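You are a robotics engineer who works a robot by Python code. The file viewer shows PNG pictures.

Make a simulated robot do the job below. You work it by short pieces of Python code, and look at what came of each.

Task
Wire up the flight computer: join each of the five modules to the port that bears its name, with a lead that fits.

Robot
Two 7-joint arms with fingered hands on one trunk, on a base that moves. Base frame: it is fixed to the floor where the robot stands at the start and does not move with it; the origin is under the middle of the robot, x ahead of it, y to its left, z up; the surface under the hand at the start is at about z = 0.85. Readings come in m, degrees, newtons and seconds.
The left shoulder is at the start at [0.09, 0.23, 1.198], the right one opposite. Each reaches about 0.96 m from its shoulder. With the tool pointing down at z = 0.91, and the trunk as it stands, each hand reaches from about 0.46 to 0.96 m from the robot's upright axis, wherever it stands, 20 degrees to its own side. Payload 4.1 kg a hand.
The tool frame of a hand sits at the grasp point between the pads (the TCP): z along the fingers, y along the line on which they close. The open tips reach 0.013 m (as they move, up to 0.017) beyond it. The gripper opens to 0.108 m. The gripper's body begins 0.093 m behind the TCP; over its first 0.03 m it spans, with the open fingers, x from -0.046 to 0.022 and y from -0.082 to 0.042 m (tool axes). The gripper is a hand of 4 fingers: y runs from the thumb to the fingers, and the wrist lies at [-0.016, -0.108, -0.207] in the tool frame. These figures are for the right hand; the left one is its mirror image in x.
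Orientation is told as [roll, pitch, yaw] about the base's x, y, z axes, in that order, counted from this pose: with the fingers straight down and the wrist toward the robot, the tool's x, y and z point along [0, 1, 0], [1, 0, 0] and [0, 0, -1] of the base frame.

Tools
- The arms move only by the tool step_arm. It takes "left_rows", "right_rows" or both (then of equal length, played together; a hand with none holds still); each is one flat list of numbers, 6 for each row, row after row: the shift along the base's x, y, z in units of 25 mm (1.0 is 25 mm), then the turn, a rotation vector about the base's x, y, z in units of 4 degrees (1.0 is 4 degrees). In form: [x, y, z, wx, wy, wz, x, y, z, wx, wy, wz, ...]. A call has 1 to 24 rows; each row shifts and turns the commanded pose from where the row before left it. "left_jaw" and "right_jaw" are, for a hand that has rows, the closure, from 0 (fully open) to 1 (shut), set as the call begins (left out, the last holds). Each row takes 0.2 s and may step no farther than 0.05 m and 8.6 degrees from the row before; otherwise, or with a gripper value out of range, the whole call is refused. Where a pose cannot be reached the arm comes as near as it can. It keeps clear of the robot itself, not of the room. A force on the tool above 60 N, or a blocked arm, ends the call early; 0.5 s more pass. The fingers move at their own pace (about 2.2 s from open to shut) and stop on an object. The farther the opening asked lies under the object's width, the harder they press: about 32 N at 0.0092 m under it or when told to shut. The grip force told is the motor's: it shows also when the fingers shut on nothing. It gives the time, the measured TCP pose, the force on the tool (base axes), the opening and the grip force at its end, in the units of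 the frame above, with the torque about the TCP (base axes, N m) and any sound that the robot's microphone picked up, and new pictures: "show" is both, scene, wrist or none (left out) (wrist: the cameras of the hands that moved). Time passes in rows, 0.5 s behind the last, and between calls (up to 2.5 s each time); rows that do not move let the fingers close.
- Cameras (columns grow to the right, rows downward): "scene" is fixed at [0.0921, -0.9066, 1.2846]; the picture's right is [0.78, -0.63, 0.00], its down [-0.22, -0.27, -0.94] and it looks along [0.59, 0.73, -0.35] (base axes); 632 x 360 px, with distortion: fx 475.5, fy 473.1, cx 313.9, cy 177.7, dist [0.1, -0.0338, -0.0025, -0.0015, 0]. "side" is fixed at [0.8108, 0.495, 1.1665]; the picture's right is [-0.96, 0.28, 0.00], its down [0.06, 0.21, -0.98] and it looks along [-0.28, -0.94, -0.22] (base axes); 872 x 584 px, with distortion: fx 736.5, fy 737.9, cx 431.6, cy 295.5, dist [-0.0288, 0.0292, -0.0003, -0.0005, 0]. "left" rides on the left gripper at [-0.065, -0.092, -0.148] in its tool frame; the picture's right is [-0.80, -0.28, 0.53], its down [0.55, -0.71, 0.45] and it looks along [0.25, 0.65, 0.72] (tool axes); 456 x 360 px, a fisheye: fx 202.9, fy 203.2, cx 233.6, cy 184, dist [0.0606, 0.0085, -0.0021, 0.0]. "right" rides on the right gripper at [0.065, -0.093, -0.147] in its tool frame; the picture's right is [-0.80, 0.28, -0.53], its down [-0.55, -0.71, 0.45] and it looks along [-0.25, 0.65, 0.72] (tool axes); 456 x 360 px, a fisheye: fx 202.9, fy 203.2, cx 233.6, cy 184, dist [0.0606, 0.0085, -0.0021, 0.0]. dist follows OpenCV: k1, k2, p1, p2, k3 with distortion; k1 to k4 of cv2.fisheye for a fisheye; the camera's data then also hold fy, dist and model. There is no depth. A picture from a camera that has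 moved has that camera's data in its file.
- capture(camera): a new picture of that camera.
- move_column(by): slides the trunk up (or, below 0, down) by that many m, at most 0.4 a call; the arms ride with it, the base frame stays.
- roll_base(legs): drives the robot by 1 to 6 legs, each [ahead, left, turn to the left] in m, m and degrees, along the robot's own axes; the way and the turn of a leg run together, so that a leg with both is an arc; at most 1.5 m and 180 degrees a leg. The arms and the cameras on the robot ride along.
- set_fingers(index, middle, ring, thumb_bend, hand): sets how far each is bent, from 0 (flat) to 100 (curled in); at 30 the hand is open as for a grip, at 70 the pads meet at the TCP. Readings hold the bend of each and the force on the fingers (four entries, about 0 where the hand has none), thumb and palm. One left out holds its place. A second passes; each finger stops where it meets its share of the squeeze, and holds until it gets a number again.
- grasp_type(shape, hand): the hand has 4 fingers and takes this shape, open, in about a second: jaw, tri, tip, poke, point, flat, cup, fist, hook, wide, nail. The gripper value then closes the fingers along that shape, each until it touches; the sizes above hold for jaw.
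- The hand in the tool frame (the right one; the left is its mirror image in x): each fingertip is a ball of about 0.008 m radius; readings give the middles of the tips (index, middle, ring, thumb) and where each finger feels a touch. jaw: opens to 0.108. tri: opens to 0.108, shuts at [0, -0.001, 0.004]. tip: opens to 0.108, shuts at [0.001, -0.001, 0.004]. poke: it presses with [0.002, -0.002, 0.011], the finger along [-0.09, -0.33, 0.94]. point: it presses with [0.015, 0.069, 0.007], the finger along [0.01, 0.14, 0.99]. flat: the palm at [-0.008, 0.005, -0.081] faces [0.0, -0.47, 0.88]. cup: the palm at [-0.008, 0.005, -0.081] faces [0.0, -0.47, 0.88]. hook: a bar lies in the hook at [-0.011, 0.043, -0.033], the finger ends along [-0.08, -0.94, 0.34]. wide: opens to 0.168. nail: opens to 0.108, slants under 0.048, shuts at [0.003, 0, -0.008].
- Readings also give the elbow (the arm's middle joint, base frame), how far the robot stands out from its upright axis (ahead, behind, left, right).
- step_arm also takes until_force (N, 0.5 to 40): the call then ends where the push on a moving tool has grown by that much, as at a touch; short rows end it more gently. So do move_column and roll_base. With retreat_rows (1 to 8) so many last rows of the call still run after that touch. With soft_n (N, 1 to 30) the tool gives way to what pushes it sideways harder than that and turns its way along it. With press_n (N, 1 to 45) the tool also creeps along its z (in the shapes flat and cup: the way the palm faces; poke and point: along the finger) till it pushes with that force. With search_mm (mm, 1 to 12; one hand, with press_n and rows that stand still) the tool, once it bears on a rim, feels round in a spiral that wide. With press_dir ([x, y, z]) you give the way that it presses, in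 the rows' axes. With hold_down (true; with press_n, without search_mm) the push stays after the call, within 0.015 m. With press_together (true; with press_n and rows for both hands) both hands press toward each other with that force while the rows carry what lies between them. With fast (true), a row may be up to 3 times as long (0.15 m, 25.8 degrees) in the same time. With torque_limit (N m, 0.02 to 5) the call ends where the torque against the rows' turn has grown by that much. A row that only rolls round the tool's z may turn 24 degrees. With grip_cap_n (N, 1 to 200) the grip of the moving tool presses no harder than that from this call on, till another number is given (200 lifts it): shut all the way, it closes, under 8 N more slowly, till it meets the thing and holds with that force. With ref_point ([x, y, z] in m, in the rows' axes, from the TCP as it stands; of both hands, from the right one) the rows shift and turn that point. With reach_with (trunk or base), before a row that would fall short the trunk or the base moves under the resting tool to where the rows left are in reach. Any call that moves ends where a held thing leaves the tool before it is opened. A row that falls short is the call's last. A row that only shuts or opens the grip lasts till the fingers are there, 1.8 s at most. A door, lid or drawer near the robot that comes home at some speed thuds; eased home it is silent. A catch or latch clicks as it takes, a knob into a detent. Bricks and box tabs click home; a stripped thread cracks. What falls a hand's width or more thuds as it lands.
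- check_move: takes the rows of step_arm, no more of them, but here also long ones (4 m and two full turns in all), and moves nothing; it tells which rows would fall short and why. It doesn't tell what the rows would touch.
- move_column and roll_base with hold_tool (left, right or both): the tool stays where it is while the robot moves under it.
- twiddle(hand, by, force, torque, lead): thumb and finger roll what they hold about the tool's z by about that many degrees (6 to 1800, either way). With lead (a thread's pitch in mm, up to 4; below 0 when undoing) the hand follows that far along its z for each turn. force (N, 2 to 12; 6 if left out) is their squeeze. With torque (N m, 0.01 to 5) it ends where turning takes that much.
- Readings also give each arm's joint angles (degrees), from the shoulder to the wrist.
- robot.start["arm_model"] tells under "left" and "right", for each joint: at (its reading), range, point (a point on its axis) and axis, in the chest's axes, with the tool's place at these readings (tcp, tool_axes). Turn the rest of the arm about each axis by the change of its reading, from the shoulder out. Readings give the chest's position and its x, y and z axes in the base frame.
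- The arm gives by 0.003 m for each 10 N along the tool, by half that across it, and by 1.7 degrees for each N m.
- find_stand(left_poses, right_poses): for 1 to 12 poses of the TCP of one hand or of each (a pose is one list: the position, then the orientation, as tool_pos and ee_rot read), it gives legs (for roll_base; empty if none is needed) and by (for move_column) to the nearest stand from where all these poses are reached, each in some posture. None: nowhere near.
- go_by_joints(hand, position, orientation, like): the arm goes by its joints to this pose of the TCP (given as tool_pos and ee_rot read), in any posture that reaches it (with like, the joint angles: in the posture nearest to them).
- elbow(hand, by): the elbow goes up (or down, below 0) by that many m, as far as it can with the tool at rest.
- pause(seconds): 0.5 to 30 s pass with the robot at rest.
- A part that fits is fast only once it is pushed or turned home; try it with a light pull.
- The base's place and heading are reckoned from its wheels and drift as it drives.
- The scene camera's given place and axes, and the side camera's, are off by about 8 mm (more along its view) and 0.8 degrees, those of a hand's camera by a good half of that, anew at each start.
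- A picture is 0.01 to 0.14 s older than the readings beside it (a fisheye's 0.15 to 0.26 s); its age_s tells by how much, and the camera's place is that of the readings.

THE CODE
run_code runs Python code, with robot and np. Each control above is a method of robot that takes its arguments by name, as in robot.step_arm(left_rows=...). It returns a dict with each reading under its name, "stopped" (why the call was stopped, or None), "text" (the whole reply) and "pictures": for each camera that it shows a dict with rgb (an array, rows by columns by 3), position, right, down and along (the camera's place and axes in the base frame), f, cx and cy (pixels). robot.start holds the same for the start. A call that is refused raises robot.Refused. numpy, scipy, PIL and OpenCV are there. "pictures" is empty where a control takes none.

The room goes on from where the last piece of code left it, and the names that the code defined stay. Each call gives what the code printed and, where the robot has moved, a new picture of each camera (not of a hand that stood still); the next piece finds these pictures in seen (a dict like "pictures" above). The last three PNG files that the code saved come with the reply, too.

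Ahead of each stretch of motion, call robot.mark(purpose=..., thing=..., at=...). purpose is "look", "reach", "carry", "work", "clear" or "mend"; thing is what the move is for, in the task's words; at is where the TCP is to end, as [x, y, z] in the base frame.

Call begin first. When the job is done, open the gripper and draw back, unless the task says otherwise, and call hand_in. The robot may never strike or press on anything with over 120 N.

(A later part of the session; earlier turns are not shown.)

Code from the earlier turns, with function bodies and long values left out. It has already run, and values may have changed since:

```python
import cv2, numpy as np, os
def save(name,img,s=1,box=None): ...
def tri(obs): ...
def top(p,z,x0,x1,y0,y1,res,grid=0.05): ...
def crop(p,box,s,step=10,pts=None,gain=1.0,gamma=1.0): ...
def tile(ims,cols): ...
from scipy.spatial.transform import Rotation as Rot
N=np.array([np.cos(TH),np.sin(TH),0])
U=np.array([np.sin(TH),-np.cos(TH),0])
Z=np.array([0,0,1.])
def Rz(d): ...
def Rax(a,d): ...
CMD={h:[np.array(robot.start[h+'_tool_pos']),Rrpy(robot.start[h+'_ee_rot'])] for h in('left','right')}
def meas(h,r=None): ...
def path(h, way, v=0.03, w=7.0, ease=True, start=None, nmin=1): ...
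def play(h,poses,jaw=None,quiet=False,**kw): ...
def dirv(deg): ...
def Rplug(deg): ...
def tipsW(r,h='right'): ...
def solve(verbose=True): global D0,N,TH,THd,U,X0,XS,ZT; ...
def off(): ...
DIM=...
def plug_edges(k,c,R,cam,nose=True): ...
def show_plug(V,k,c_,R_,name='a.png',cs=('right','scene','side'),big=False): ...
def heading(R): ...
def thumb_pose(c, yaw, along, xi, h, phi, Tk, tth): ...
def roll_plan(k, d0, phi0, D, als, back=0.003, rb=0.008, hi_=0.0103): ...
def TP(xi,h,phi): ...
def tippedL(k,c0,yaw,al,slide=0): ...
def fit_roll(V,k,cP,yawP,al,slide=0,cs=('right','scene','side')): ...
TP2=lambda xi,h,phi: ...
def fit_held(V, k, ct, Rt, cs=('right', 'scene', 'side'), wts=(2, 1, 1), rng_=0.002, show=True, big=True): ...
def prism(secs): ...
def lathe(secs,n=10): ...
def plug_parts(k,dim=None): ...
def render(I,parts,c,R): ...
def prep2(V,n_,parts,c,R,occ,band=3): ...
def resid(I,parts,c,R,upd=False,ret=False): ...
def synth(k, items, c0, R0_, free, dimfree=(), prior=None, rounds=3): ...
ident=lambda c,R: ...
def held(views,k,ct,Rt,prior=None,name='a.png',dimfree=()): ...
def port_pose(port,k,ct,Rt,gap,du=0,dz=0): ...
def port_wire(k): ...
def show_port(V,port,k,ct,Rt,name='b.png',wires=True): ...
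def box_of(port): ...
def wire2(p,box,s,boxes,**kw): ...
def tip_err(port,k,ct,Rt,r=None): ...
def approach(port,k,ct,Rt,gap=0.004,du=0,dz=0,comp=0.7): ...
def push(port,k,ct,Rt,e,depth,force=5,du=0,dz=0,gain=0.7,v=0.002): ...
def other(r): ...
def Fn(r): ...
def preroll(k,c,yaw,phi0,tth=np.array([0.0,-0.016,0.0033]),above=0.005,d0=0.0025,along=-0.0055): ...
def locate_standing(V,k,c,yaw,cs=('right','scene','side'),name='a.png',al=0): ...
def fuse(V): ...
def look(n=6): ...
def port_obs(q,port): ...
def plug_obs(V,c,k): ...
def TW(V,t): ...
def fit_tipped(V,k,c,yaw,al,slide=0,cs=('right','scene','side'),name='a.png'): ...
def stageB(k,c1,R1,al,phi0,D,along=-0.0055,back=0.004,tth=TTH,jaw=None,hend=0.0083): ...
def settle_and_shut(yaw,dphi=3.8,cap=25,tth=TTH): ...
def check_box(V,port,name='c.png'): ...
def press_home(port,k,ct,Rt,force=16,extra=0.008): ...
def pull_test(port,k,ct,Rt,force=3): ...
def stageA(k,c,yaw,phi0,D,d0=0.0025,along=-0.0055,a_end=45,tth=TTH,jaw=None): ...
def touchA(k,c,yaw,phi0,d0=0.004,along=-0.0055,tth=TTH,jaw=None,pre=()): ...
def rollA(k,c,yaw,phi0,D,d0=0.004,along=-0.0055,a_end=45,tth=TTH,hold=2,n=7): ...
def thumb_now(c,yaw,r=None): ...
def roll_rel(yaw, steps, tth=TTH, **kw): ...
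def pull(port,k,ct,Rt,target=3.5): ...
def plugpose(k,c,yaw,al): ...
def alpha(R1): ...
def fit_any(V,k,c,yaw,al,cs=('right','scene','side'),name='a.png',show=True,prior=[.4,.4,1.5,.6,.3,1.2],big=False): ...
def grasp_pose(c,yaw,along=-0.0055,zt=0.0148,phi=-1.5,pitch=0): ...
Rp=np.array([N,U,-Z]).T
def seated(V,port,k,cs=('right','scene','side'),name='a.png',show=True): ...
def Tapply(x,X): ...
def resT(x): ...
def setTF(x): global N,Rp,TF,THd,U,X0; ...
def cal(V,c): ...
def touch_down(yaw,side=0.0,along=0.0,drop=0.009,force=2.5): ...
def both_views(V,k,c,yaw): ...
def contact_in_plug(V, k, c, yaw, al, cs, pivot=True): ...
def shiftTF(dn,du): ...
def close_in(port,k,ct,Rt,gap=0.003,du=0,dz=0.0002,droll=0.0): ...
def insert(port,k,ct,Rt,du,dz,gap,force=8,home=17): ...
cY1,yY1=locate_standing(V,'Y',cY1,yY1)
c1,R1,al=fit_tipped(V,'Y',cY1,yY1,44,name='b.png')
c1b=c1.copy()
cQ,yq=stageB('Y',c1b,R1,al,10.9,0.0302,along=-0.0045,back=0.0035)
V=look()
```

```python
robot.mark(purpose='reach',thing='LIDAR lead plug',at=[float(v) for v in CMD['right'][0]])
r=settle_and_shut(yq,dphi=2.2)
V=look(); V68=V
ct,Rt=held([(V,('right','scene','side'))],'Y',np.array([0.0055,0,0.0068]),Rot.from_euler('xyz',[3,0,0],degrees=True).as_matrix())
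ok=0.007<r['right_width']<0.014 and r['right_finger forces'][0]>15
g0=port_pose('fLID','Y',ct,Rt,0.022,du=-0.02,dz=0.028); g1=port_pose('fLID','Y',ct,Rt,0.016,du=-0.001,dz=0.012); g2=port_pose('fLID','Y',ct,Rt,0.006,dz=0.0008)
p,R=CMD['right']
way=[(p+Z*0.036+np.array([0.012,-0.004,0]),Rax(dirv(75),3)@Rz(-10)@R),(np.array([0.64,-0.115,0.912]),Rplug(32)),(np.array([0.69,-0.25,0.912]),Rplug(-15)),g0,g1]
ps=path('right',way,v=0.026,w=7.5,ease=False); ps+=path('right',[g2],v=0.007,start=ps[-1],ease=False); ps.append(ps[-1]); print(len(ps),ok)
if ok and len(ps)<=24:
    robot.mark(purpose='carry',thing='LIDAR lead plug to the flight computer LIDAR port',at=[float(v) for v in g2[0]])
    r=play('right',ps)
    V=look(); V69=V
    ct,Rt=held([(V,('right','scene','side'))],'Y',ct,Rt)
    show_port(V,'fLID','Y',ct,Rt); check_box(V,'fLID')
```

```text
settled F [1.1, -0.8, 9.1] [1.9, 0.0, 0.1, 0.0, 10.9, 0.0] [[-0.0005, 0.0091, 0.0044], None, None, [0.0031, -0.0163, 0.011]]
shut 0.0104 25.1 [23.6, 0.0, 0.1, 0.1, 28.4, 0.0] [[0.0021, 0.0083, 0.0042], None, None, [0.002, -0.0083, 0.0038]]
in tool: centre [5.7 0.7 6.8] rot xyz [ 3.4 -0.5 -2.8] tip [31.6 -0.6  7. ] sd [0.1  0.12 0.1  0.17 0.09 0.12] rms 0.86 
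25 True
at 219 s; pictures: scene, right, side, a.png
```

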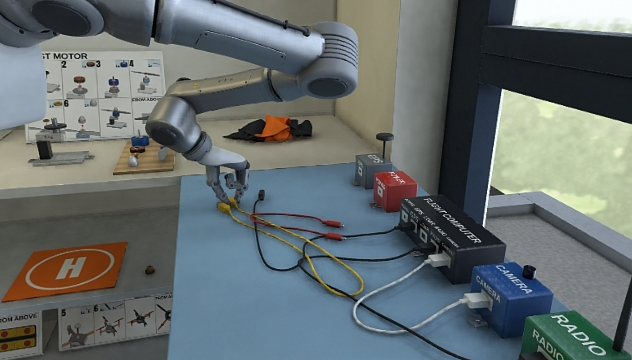

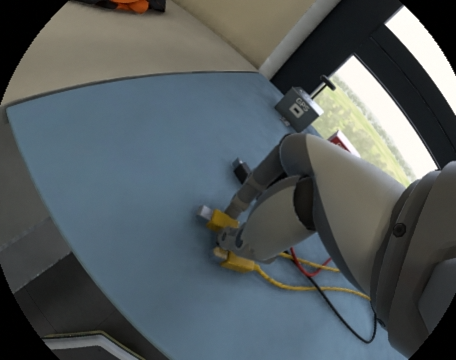

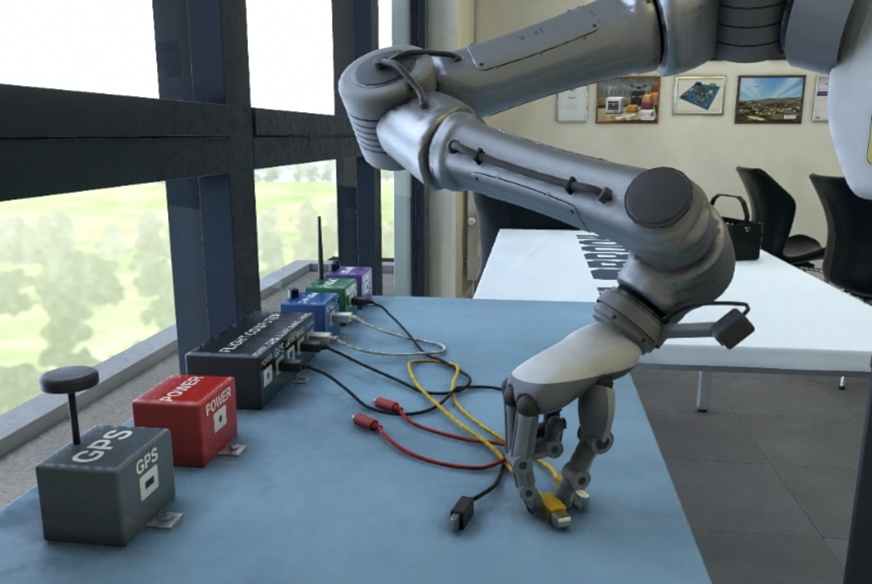

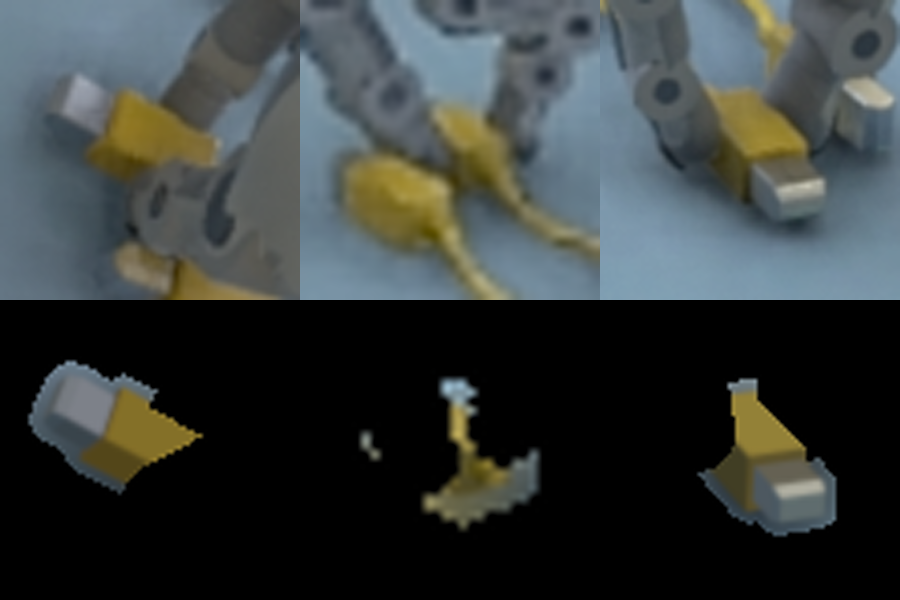

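```python
ps=path('right',way,v=0.028,w=7.9,ease=False); ps+=path('right',[g2],v=0.007,start=ps[-1],ease=False); ps.append(ps[-1]); print(len(ps))
robot.mark(purpose='carry',thing='LIDAR lead plug to the flight computer LIDAR port',at=[float(v) for v in g2[0]])
r=play('right',ps[:24])
V=look(); V69=V
ct,Rt=held([(V,('right','scene','side'))],'Y',ct,Rt)
show_port(V,'fLID','Y',ct,Rt); check_box(V,'fLID')
```

```text
23
t 224.1 stopped None | pos [0.6838, -0.4164, 0.8894] nu [0.796  0.0855 0.8894] rot [1.2, -3.1, -117.6] | err mm [-1.1  0.  -3.1]
   F [0.4, -0.2, -0.3] T [0.0, 0.01, 0.01] w 0.01 grip 25.7 ff [23.3, 0.1, 0.0, 0.0, 23.4, 0.0] tips [[0.0016, 0.0127, 0.0031], [-0.0088, -0.0024, -0.0634], [-0.0269, -0.0039, -0.0711], [-0.0005, -0.0119, 0.0035]] q [32.3, 90.6, -66.7, 86.4, -103.3, 90.0, -22.9]
   extra {'right_touch': [[0.0018, 0.0089, 0.0048], None, None, [0.001, -0.0077, 0.0026]], "right joints allow a turn about the tool's z of": [180.0, -140.0]}
in tool: centre [5.1 0.7 7. ] rot xyz [ 1.  -1.6  0.1] tip [30.9  0.7  7.7] sd [0.09 0.11 0.11 0.19 0.12 0.13] rms 0.86 
tip minus port (n,u,z) mm [-6.9  2.  -2. ] plug angles in port frame [-2.1 -0.4  2.5]
at 224 s; pictures: scene, right, side, a.png, b.png, c.png
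```

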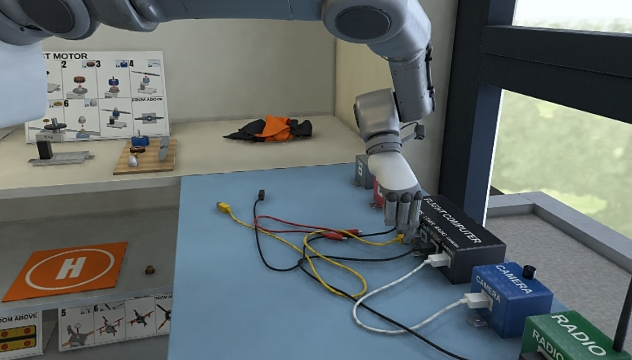

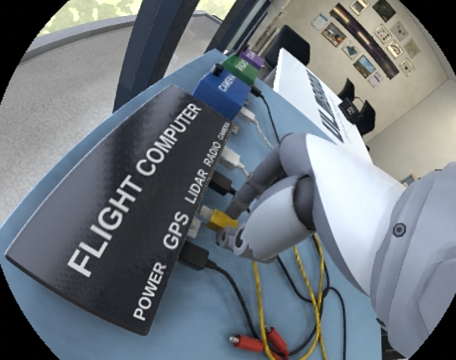

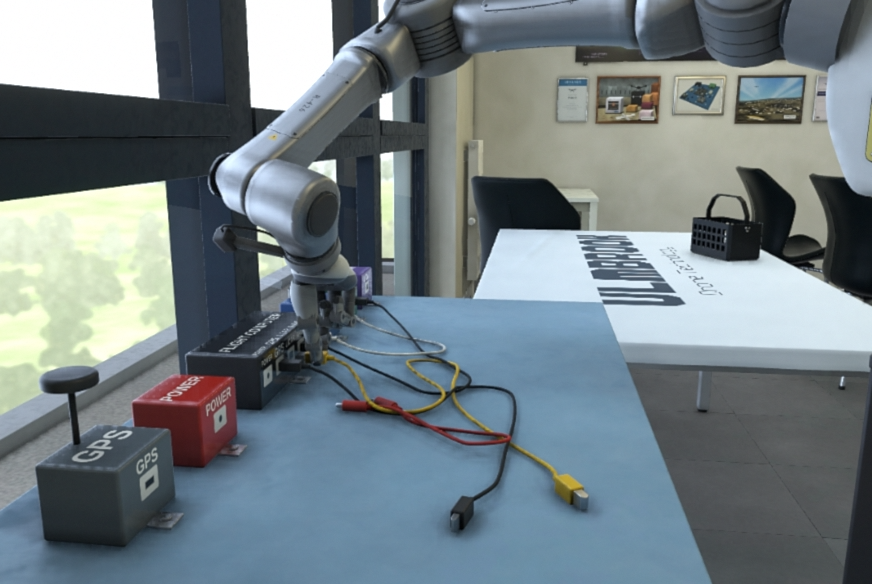

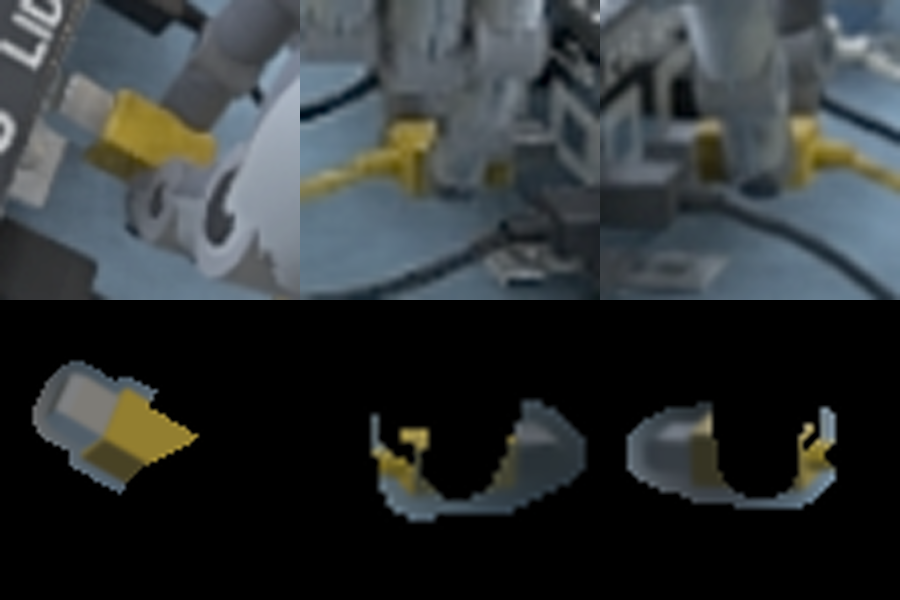

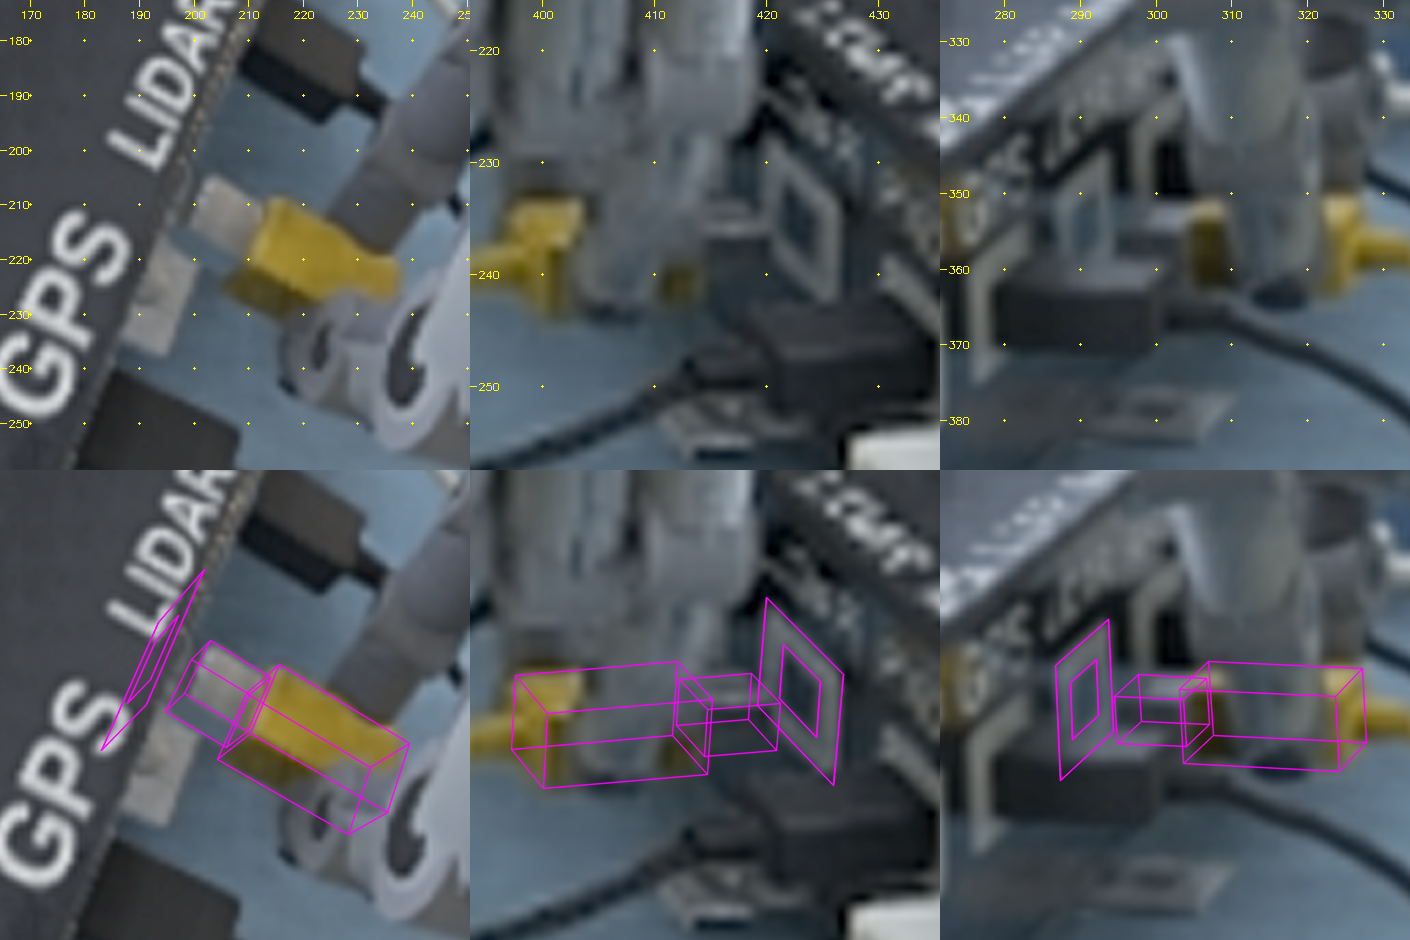

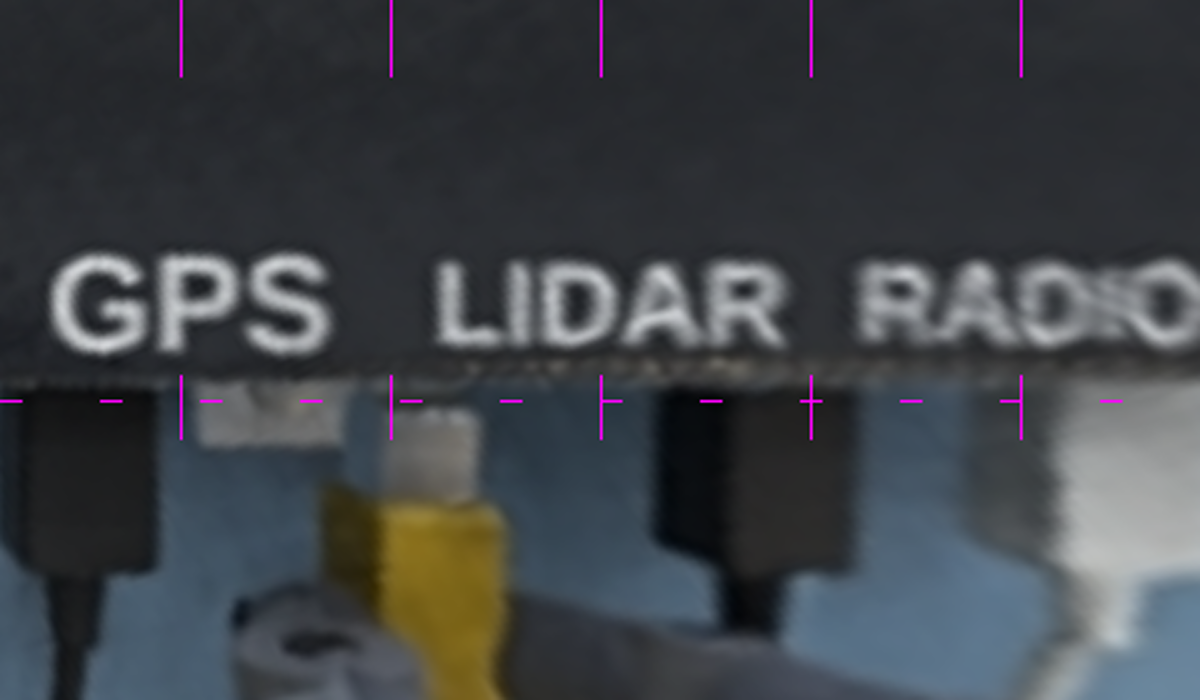

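```python
def align(port,k,ct,Rt,gap=0.003,du=0,dz=0.0002,frac=0.75,dn=0):
    e=tip_err(port,k,ct,Rt); p,R=CMD['right']; pm,Rm=meas('right'); tip=pm+Rm@(ct+Rt[:,0]*(DIM[k][0]/2+DIM[k][3]))
    rv=Rot.from_matrix(Rp@(Rm@Rt).T).as_rotvec()
    if k=='R': rv=rv-N*(rv@N)
    Rc=Rot.from_rotvec(rv*frac).as_matrix()
    p1=tip+Rc@(p-tip)-U*(e[1]-du)-Z*(e[2]-dz)+N*(dn-gap-e[0]); R1_=Rc@R
    r=play('right',path('right',[(p1,R1_)],v=0.003,w=1.5,ease=False),until_force=6,quiet=True)
    V=look(); p,R=meas('right',V['r'])
    c1,R1,dim,inf=synth(k,[(V,n_,1,ident) for n_ in('scene','side')],p+R@ct,R@Rt,[('t',N),('t',U),('t',Z)],prior=[.4,.4,.4]); print('fixed only, shift nuz',inf['x'],inf['sd'],r['stopped'])
    show_port(V,port,k,ct,Rt); check_box(V,port); return V
robot.mark(purpose='work',thing='LIDAR lead plug into the flight computer LIDAR port',at=[float(v) for v in CMD['right'][0]+N*0.020])
V=align('fLID','Y',ct,Rt,du=0.0008,dn=0.001); V70=V
```

```text
fixed only, shift nuz [0. 0. 0.] [0.15 0.26 0.12] None
tip minus port (n,u,z) mm [-3.1  1.4  0.1] plug angles in port frame [-1.  -0.3  1.2]
at 225 s; pictures: scene, right, side, b.png, c.png
```

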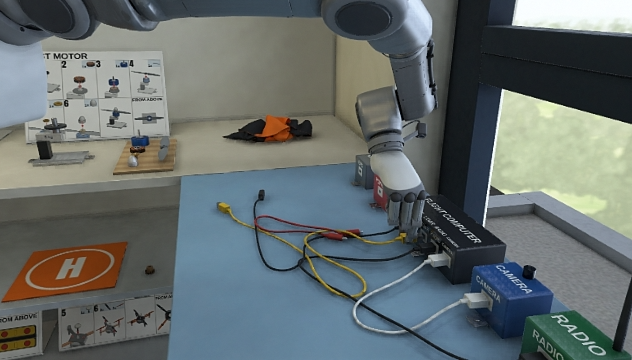

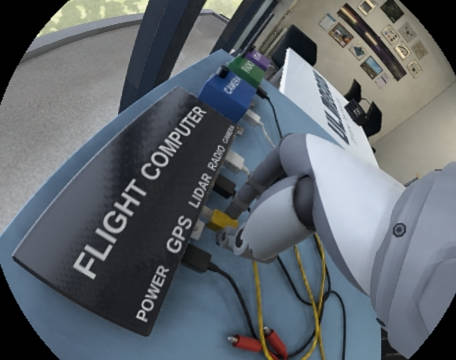

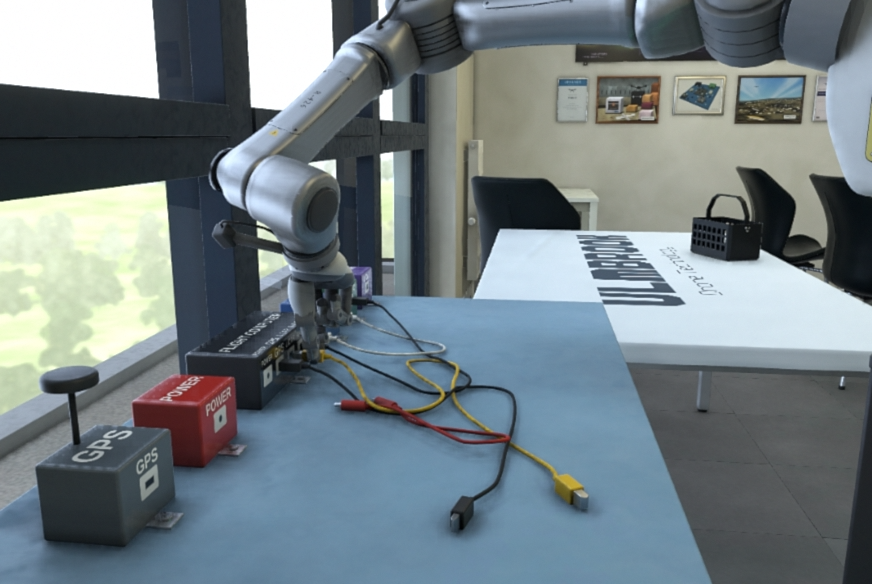

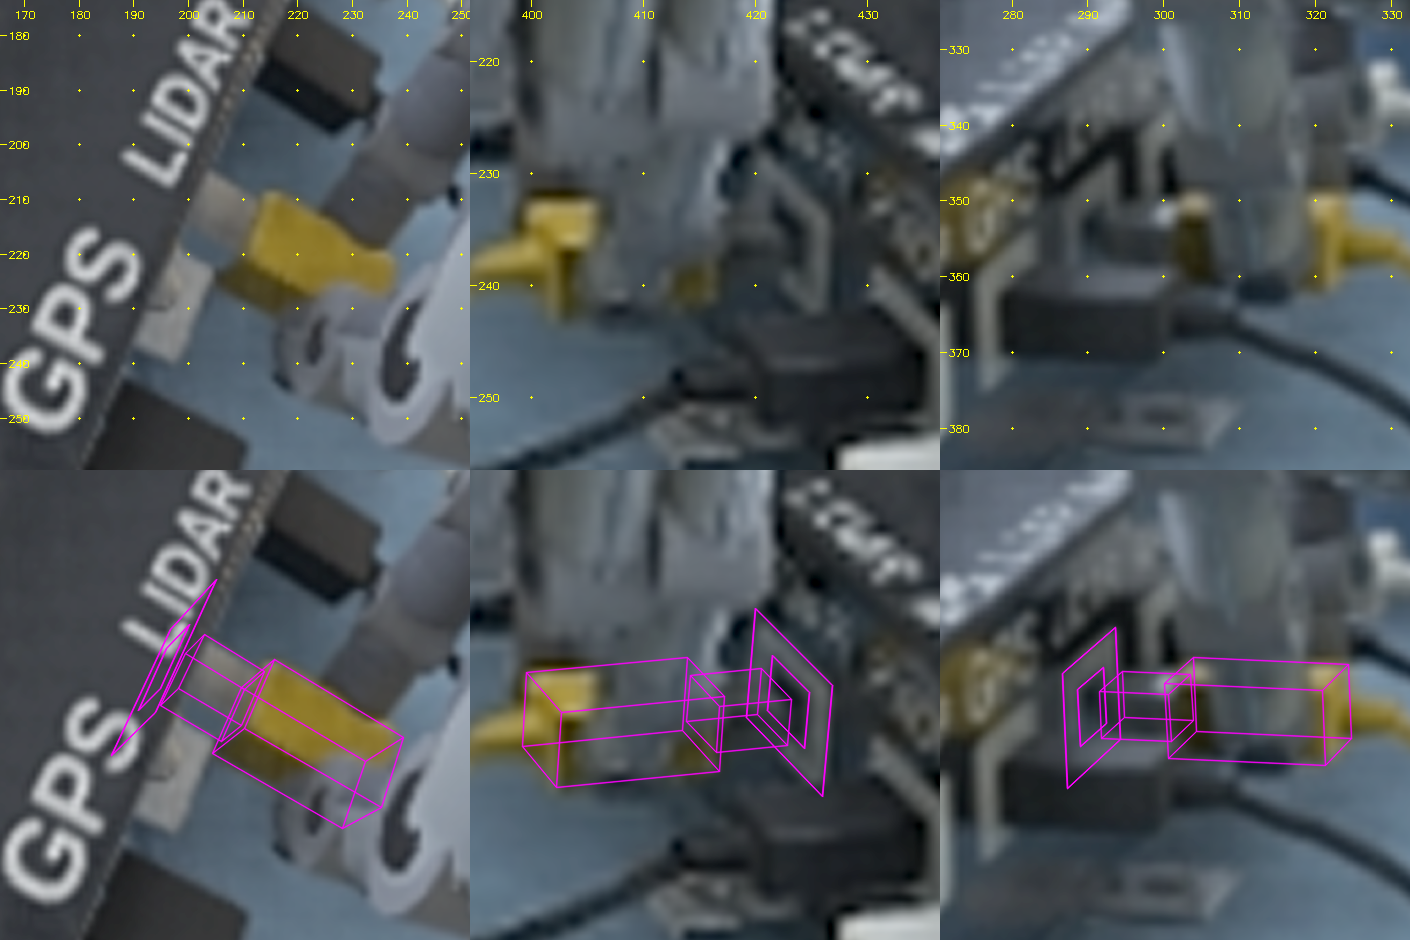

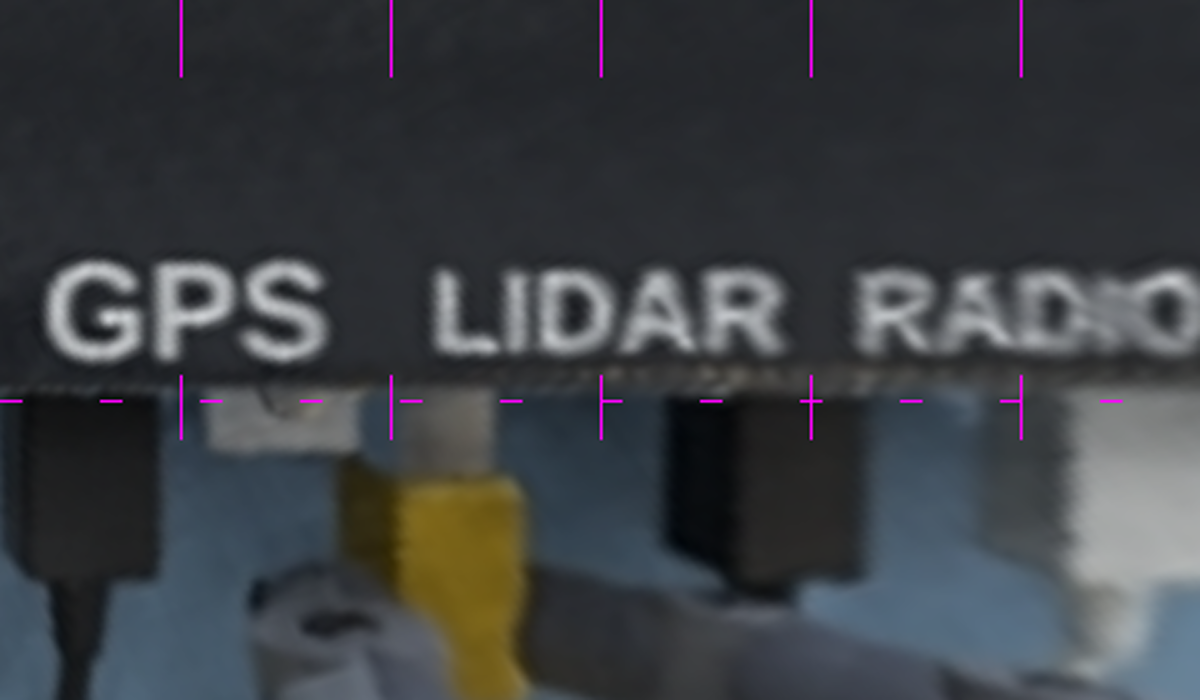

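```python
r=insert('fLID','Y',ct,Rt,-0.0007,0.0,0.007)
V=look(); V71=V
show_port(V,'fLID','Y',ct,Rt)
```

```text
push: tip-port [ 9.5  0.6 -1. ] F [-0.7 -0.6 -0.2] [1.3, -2.0, -116.4] ['stopped in row 10 (right hand)']
home: tip-port [13.7 -2.   0.2] F [-15.5   0.7   0.4] [0.03, 0.1, -0.02] [1.3, -1.7, -115.9] 0.0101 ['heard: snap']
tip minus port (n,u,z) mm [14.4 -0.5 -0.4] plug angles in port frame [-0.7 -0.3  0.8]
at 230 s; pictures: scene, right, side, b.png
```

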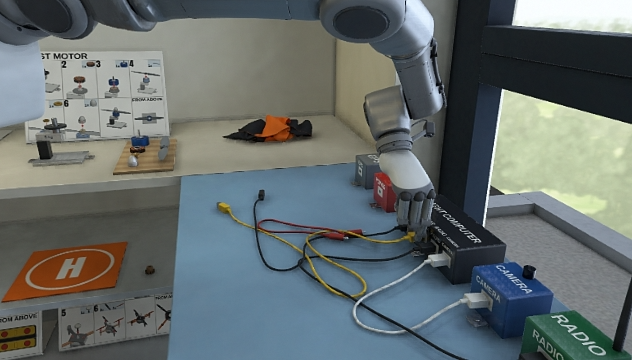

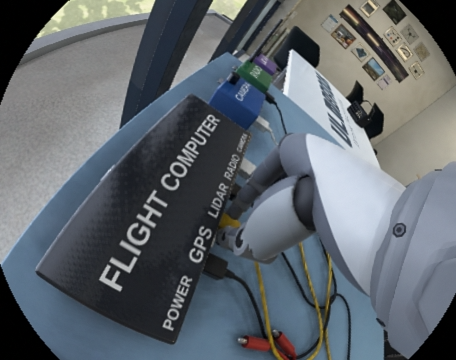

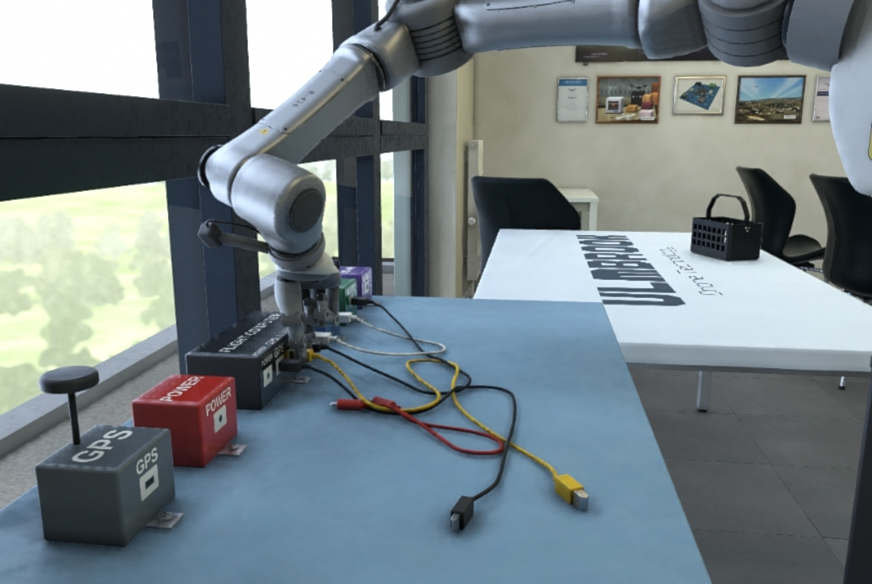

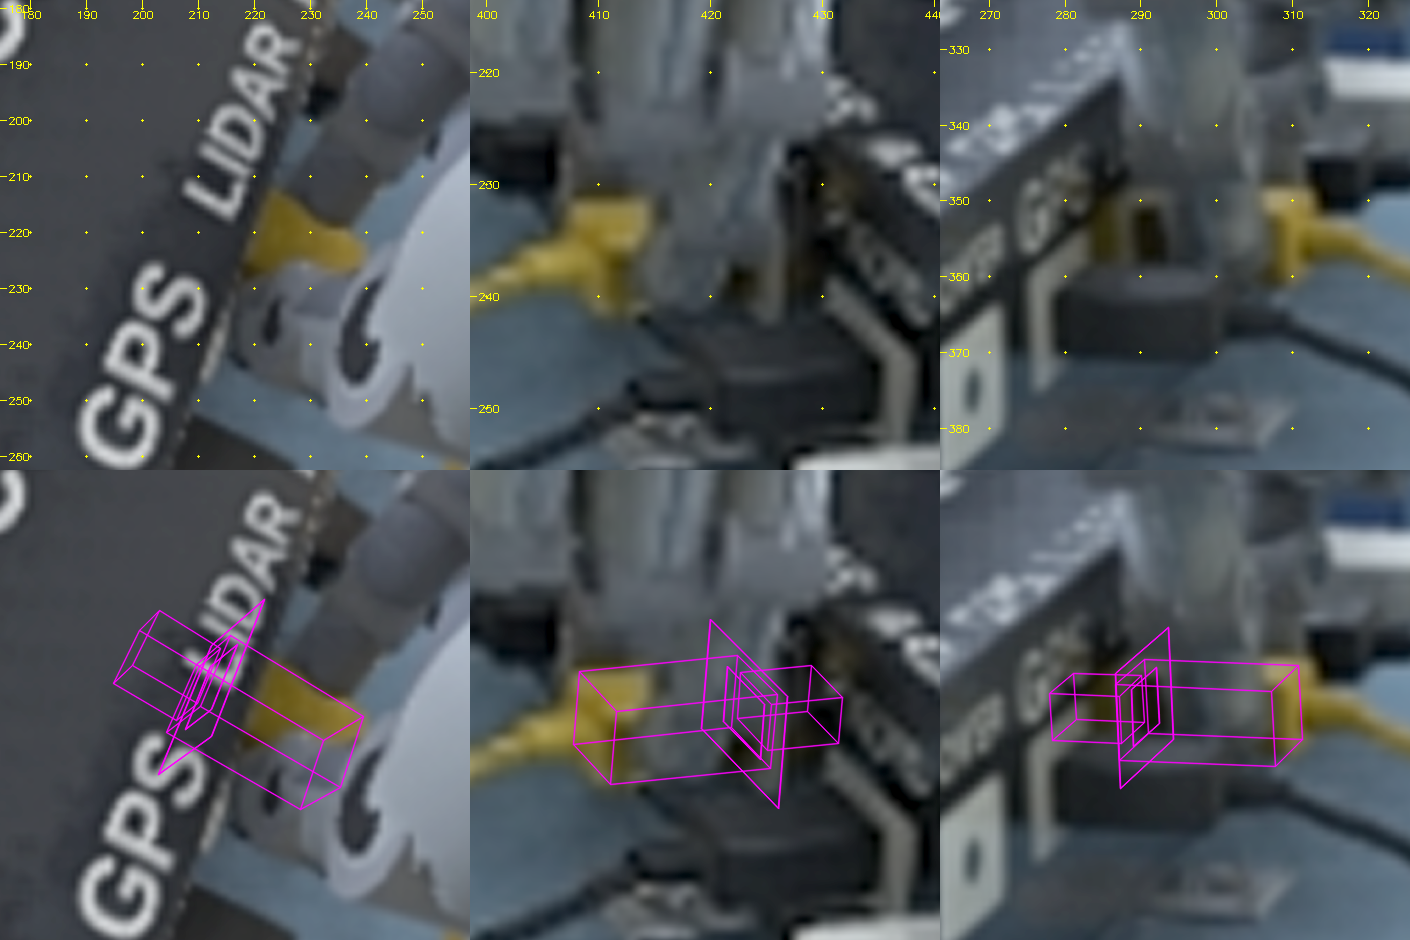

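```python
robot.mark(purpose='work',thing='LIDAR lead plug (light pull to check it)',at=[float(v) for v in meas('right')[0]])
r=pull('fLID','Y',ct,Rt,target=3.0)
V=look(); V72=V
save('a.png',crop(cal(V,'side'),(290,340,530,480),7,step=0))
save('b.png',tile([crop(cal(V,'scene'),(290,205,400,280),12,step=10)],1))
save('c.png',tile([crop(cal(V,'right'),(210,250,350,360),7,step=0,gamma=0.8),crop(cal(V69,'right'),(210,250,350,360),7,step=0,gamma=0.8)],1))
```

```text
pull 7.9 mm: tip-port [13.8  0.8 -1.1] F [-0.5  1.5  1.2] []
at 232 s; pictures: scene, side, a.png, b.png, c.png
```

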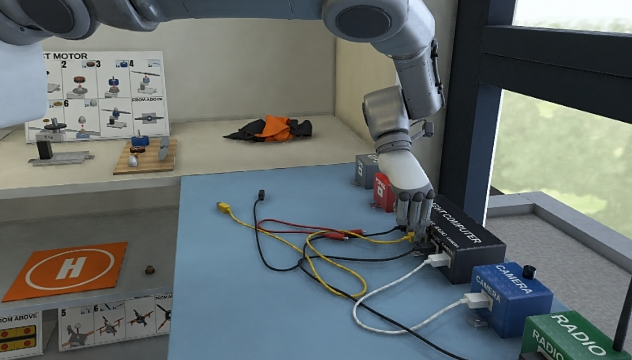

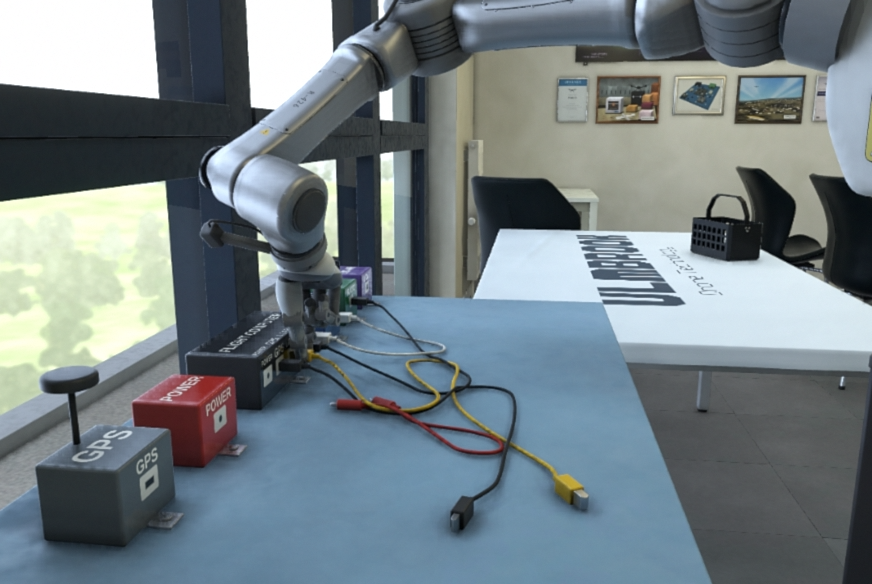

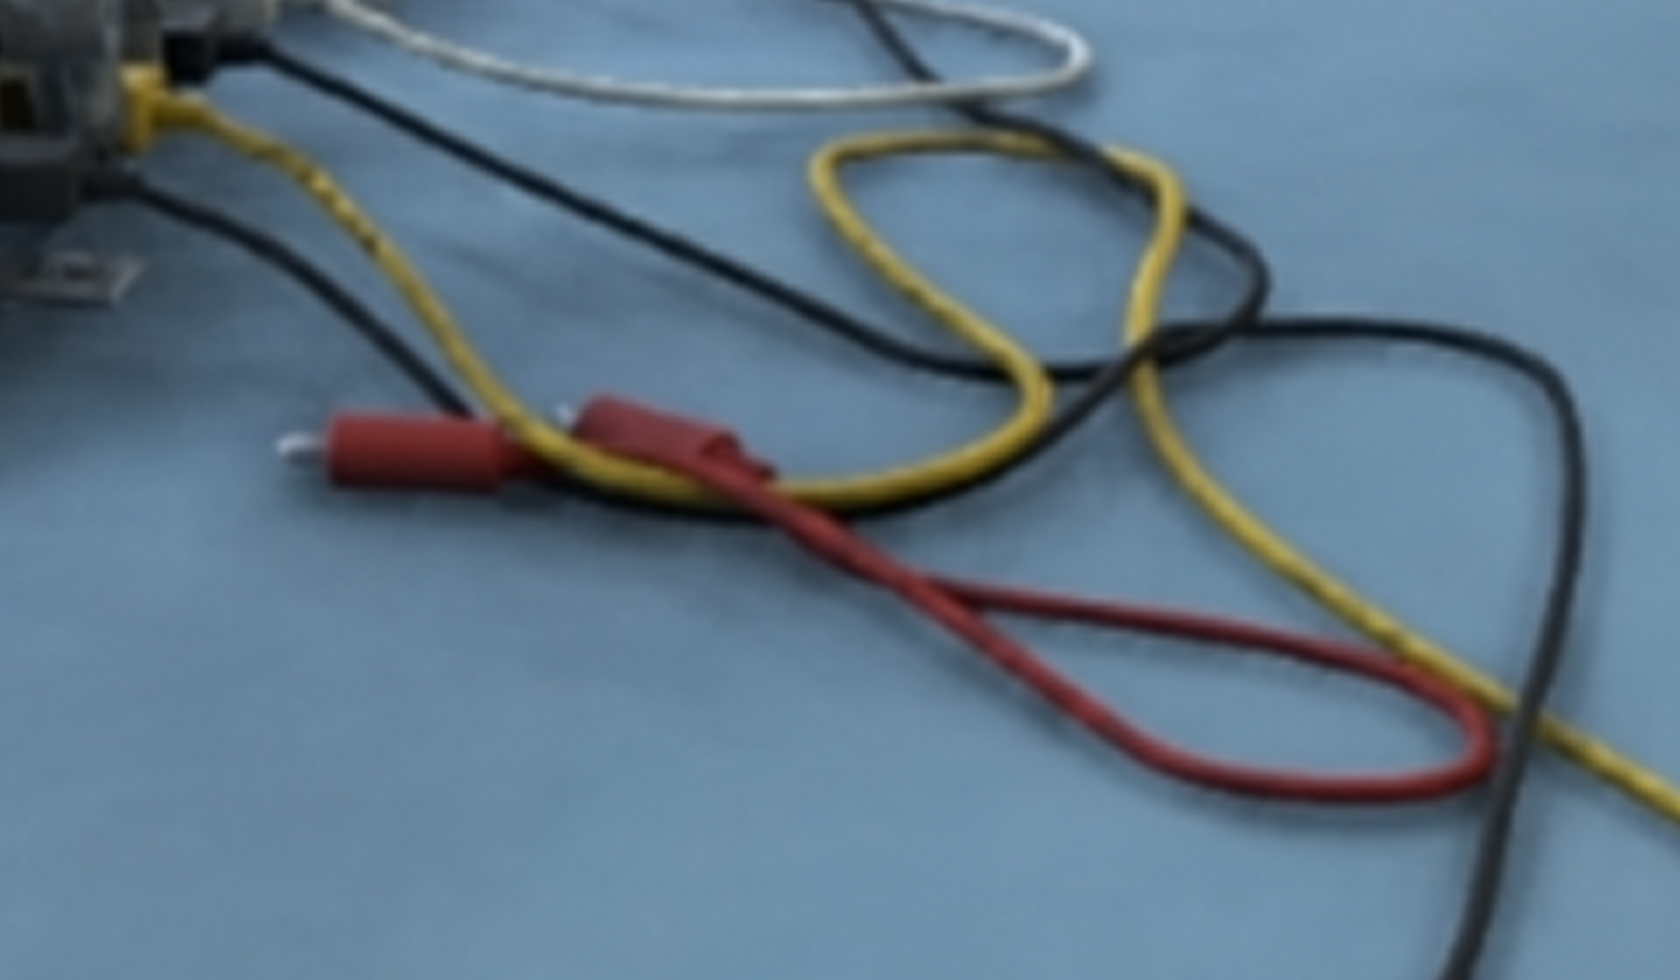

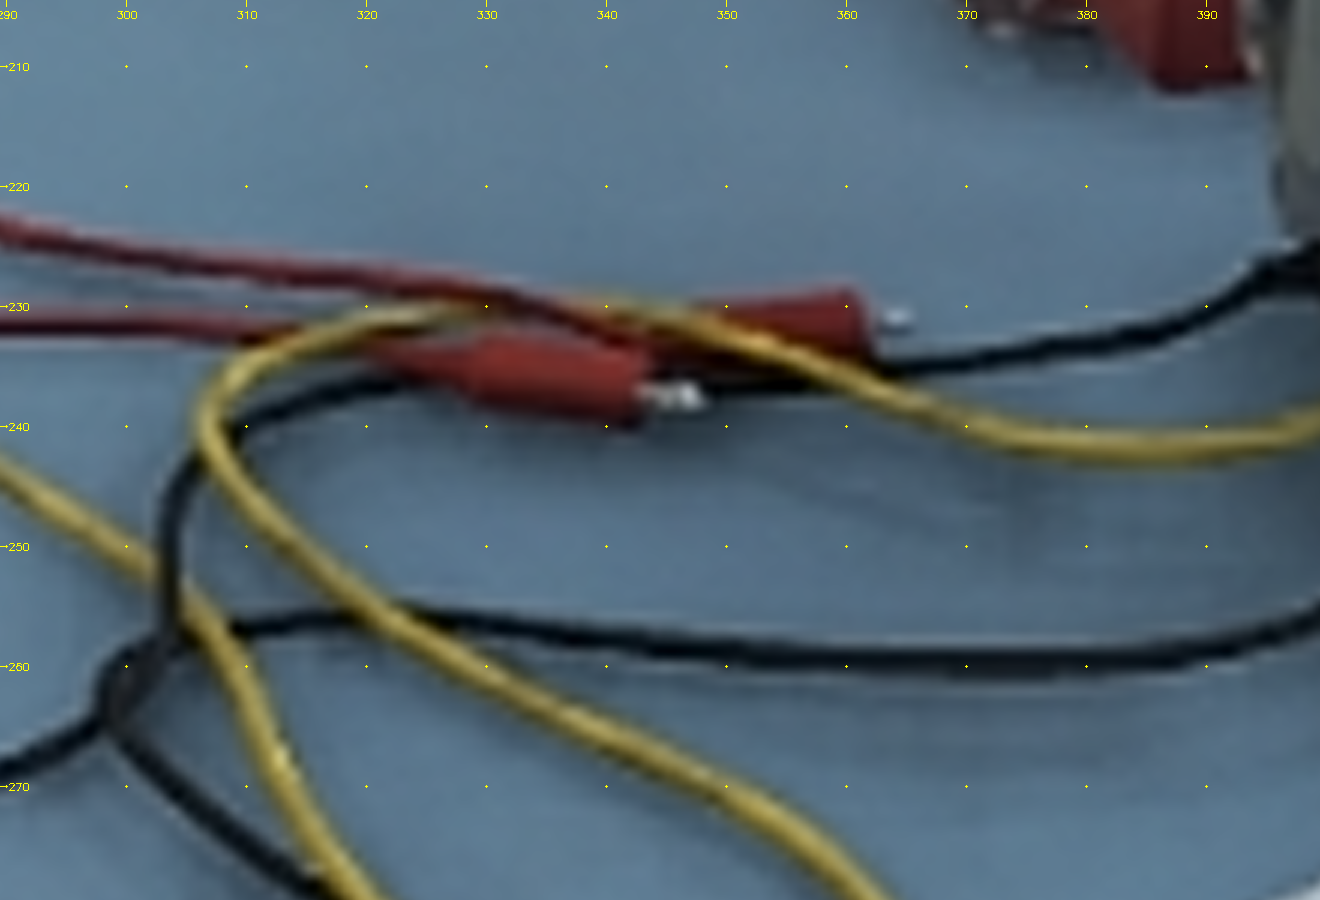

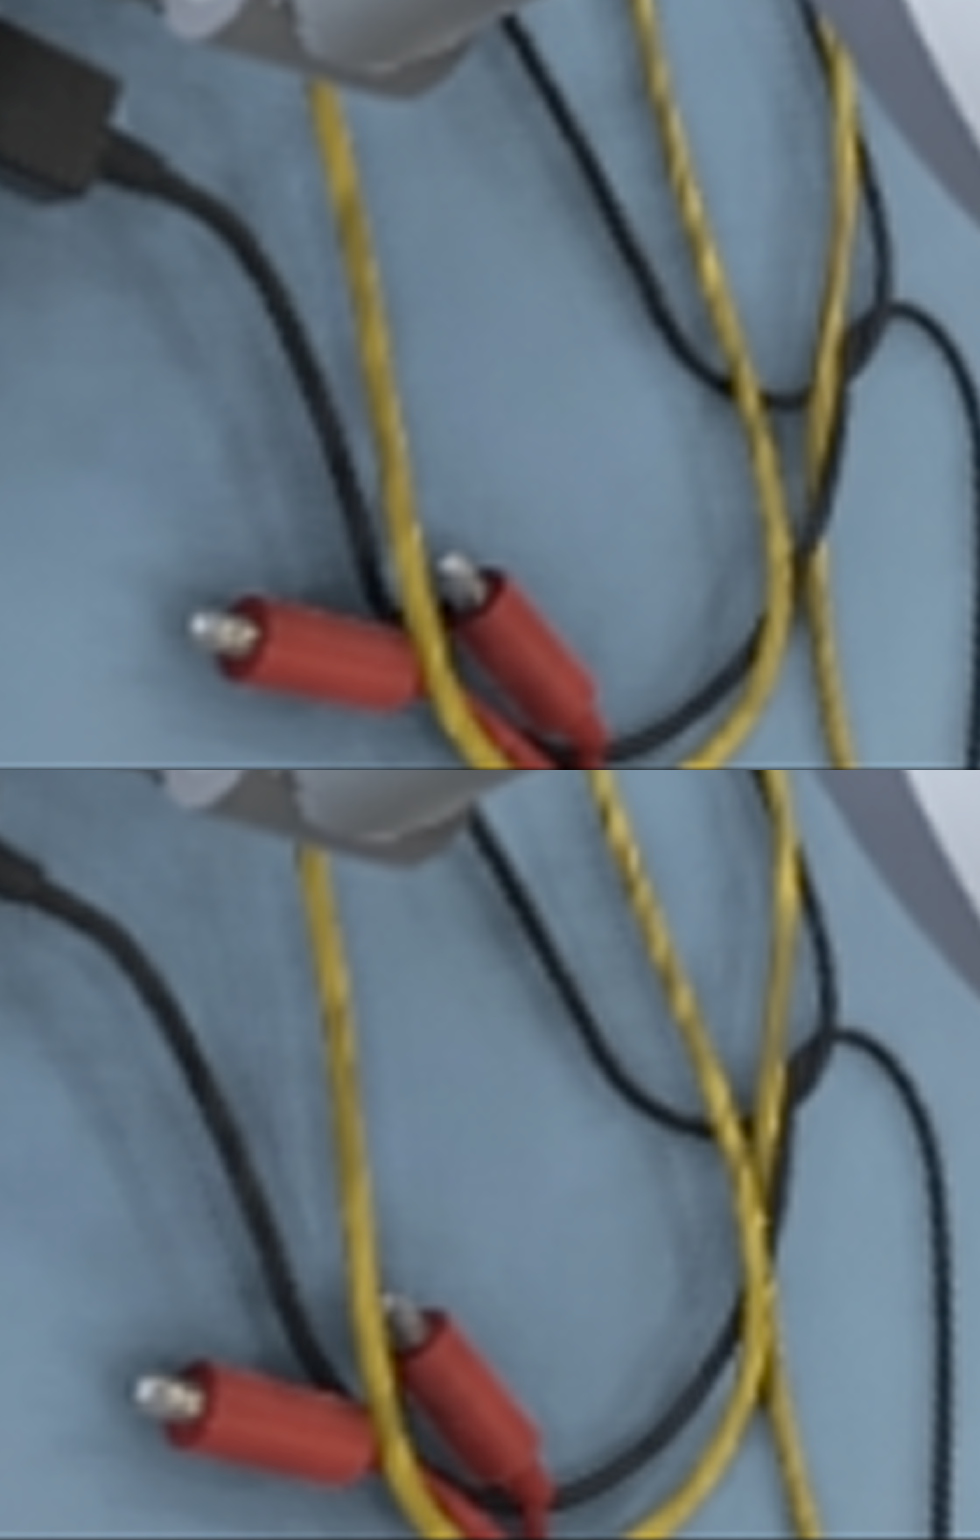

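```python
p,R=CMD['right']; r=play('right',[(p-N*0.001,R),(p-N*0.002,R),(p-N*0.002,R),(p-N*0.002,R)],quiet=True); print(np.round(tip_err('fLID','Y',ct,Rt)*1000,1),Fn(r),other(r))
V=look(); V73=V
def fit_round(V,c,yaw,pitch=0,cs=('right','scene','side'),name='a.png',dimfree=(),show=True):
    a=dirv(yaw); s_=np.cross(Z,a); R_=Rax(s_,-pitch)@np.array([a,-s_,-Z]).T
    c1,R1,dim,inf=synth('R',[(V,n_,1.5 if n_=='right' else 1,ident) for n_ in cs],np.array(c),R_,[('t',a),('t',s_),('t',Z),('r',Z),('r',s_)],dimfree=dimfree,prior=[.3,.3,.6,.3,.6]+[.6]*len(dimfree),rounds=5)
    T=tipsW(V['r']); print('centre',c1,'h %.1f yaw %.1f pitch(up) %.1f rms %.2f'%((c1[2]-ZT)*1000,heading(R1),np.degrees(np.arcsin(R1[2,0])),inf['rms']),np.round(dim*1000,1) if dimfree else '','tips',np.round((T[[0,3]]-c1)@R1*1000,1).tolist())
    if show: show_plug(V,'R',c1,R1,name=name,cs=cs)
    return c1,R1
qs,qc,qr=cal(V,'side'),cal(V,'scene'),cal(V,'right')
f1=tri([(qs,(337,404.3)),(qc,(361,232)),(qr,(245,341))])[0]; b1=tri([(qs,(361.5,405.5)),(qr,(268.5,345.5))])[0]
f2=tri([(qs,(375,400)),(qc,(342.5,236.5)),(qr,(278,335))])[0]; b2=tri([(qs,(392,405)),(qc,(329,236)),(qr,(292,350))])[0]
print(f1,b1,f2,b2)
cR1,RR1=fit_round(V,(f1+b1)/2,np.degrees(np.arctan2(*(f1-b1)[[1,0]])),dimfree=(0,1,3,4))
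cR2,RR2=fit_round(V,(f2+b2)/2,np.degrees(np.arctan2(*(f2-b2)[[1,0]])),name='b.png')
save('c.png',tile([top(qr,ZT+0.012,0.57,0.74,-0.40,-0.25,0.0002,0.01),top(qs,ZT+0.012,0.57,0.74,-0.40,-0.25,0.0002,0.01)],2))
```

```text
[13.2  0.7 -1.1] [ 6.5  1.2 -0.2] []
[ 0.68   -0.3145  0.8562] [ 0.6533 -0.3026  0.8569] [ 0.6364 -0.3098  0.8579] [ 0.6202 -0.2882  0.8573]
centre [ 0.6674 -0.3092  0.8558] h 5.2 yaw -24.8 pitch(up) -0.6 rms 0.96 [29.1 12.2 12.   7.6  6.4  5.5] tips [[81.3, 104.1, -32.6], [80.3, 78.4, -33.1]]
centre [ 0.6299 -0.2995  0.8563] h 5.7 yaw -55.7 pitch(up) -0.2 rms 1.00  tips [[152.6, 21.9, -31.7], [138.5, 0.3, -32.2]]
at 232 s; pictures: scene, side, a.png, b.png, c.png
```

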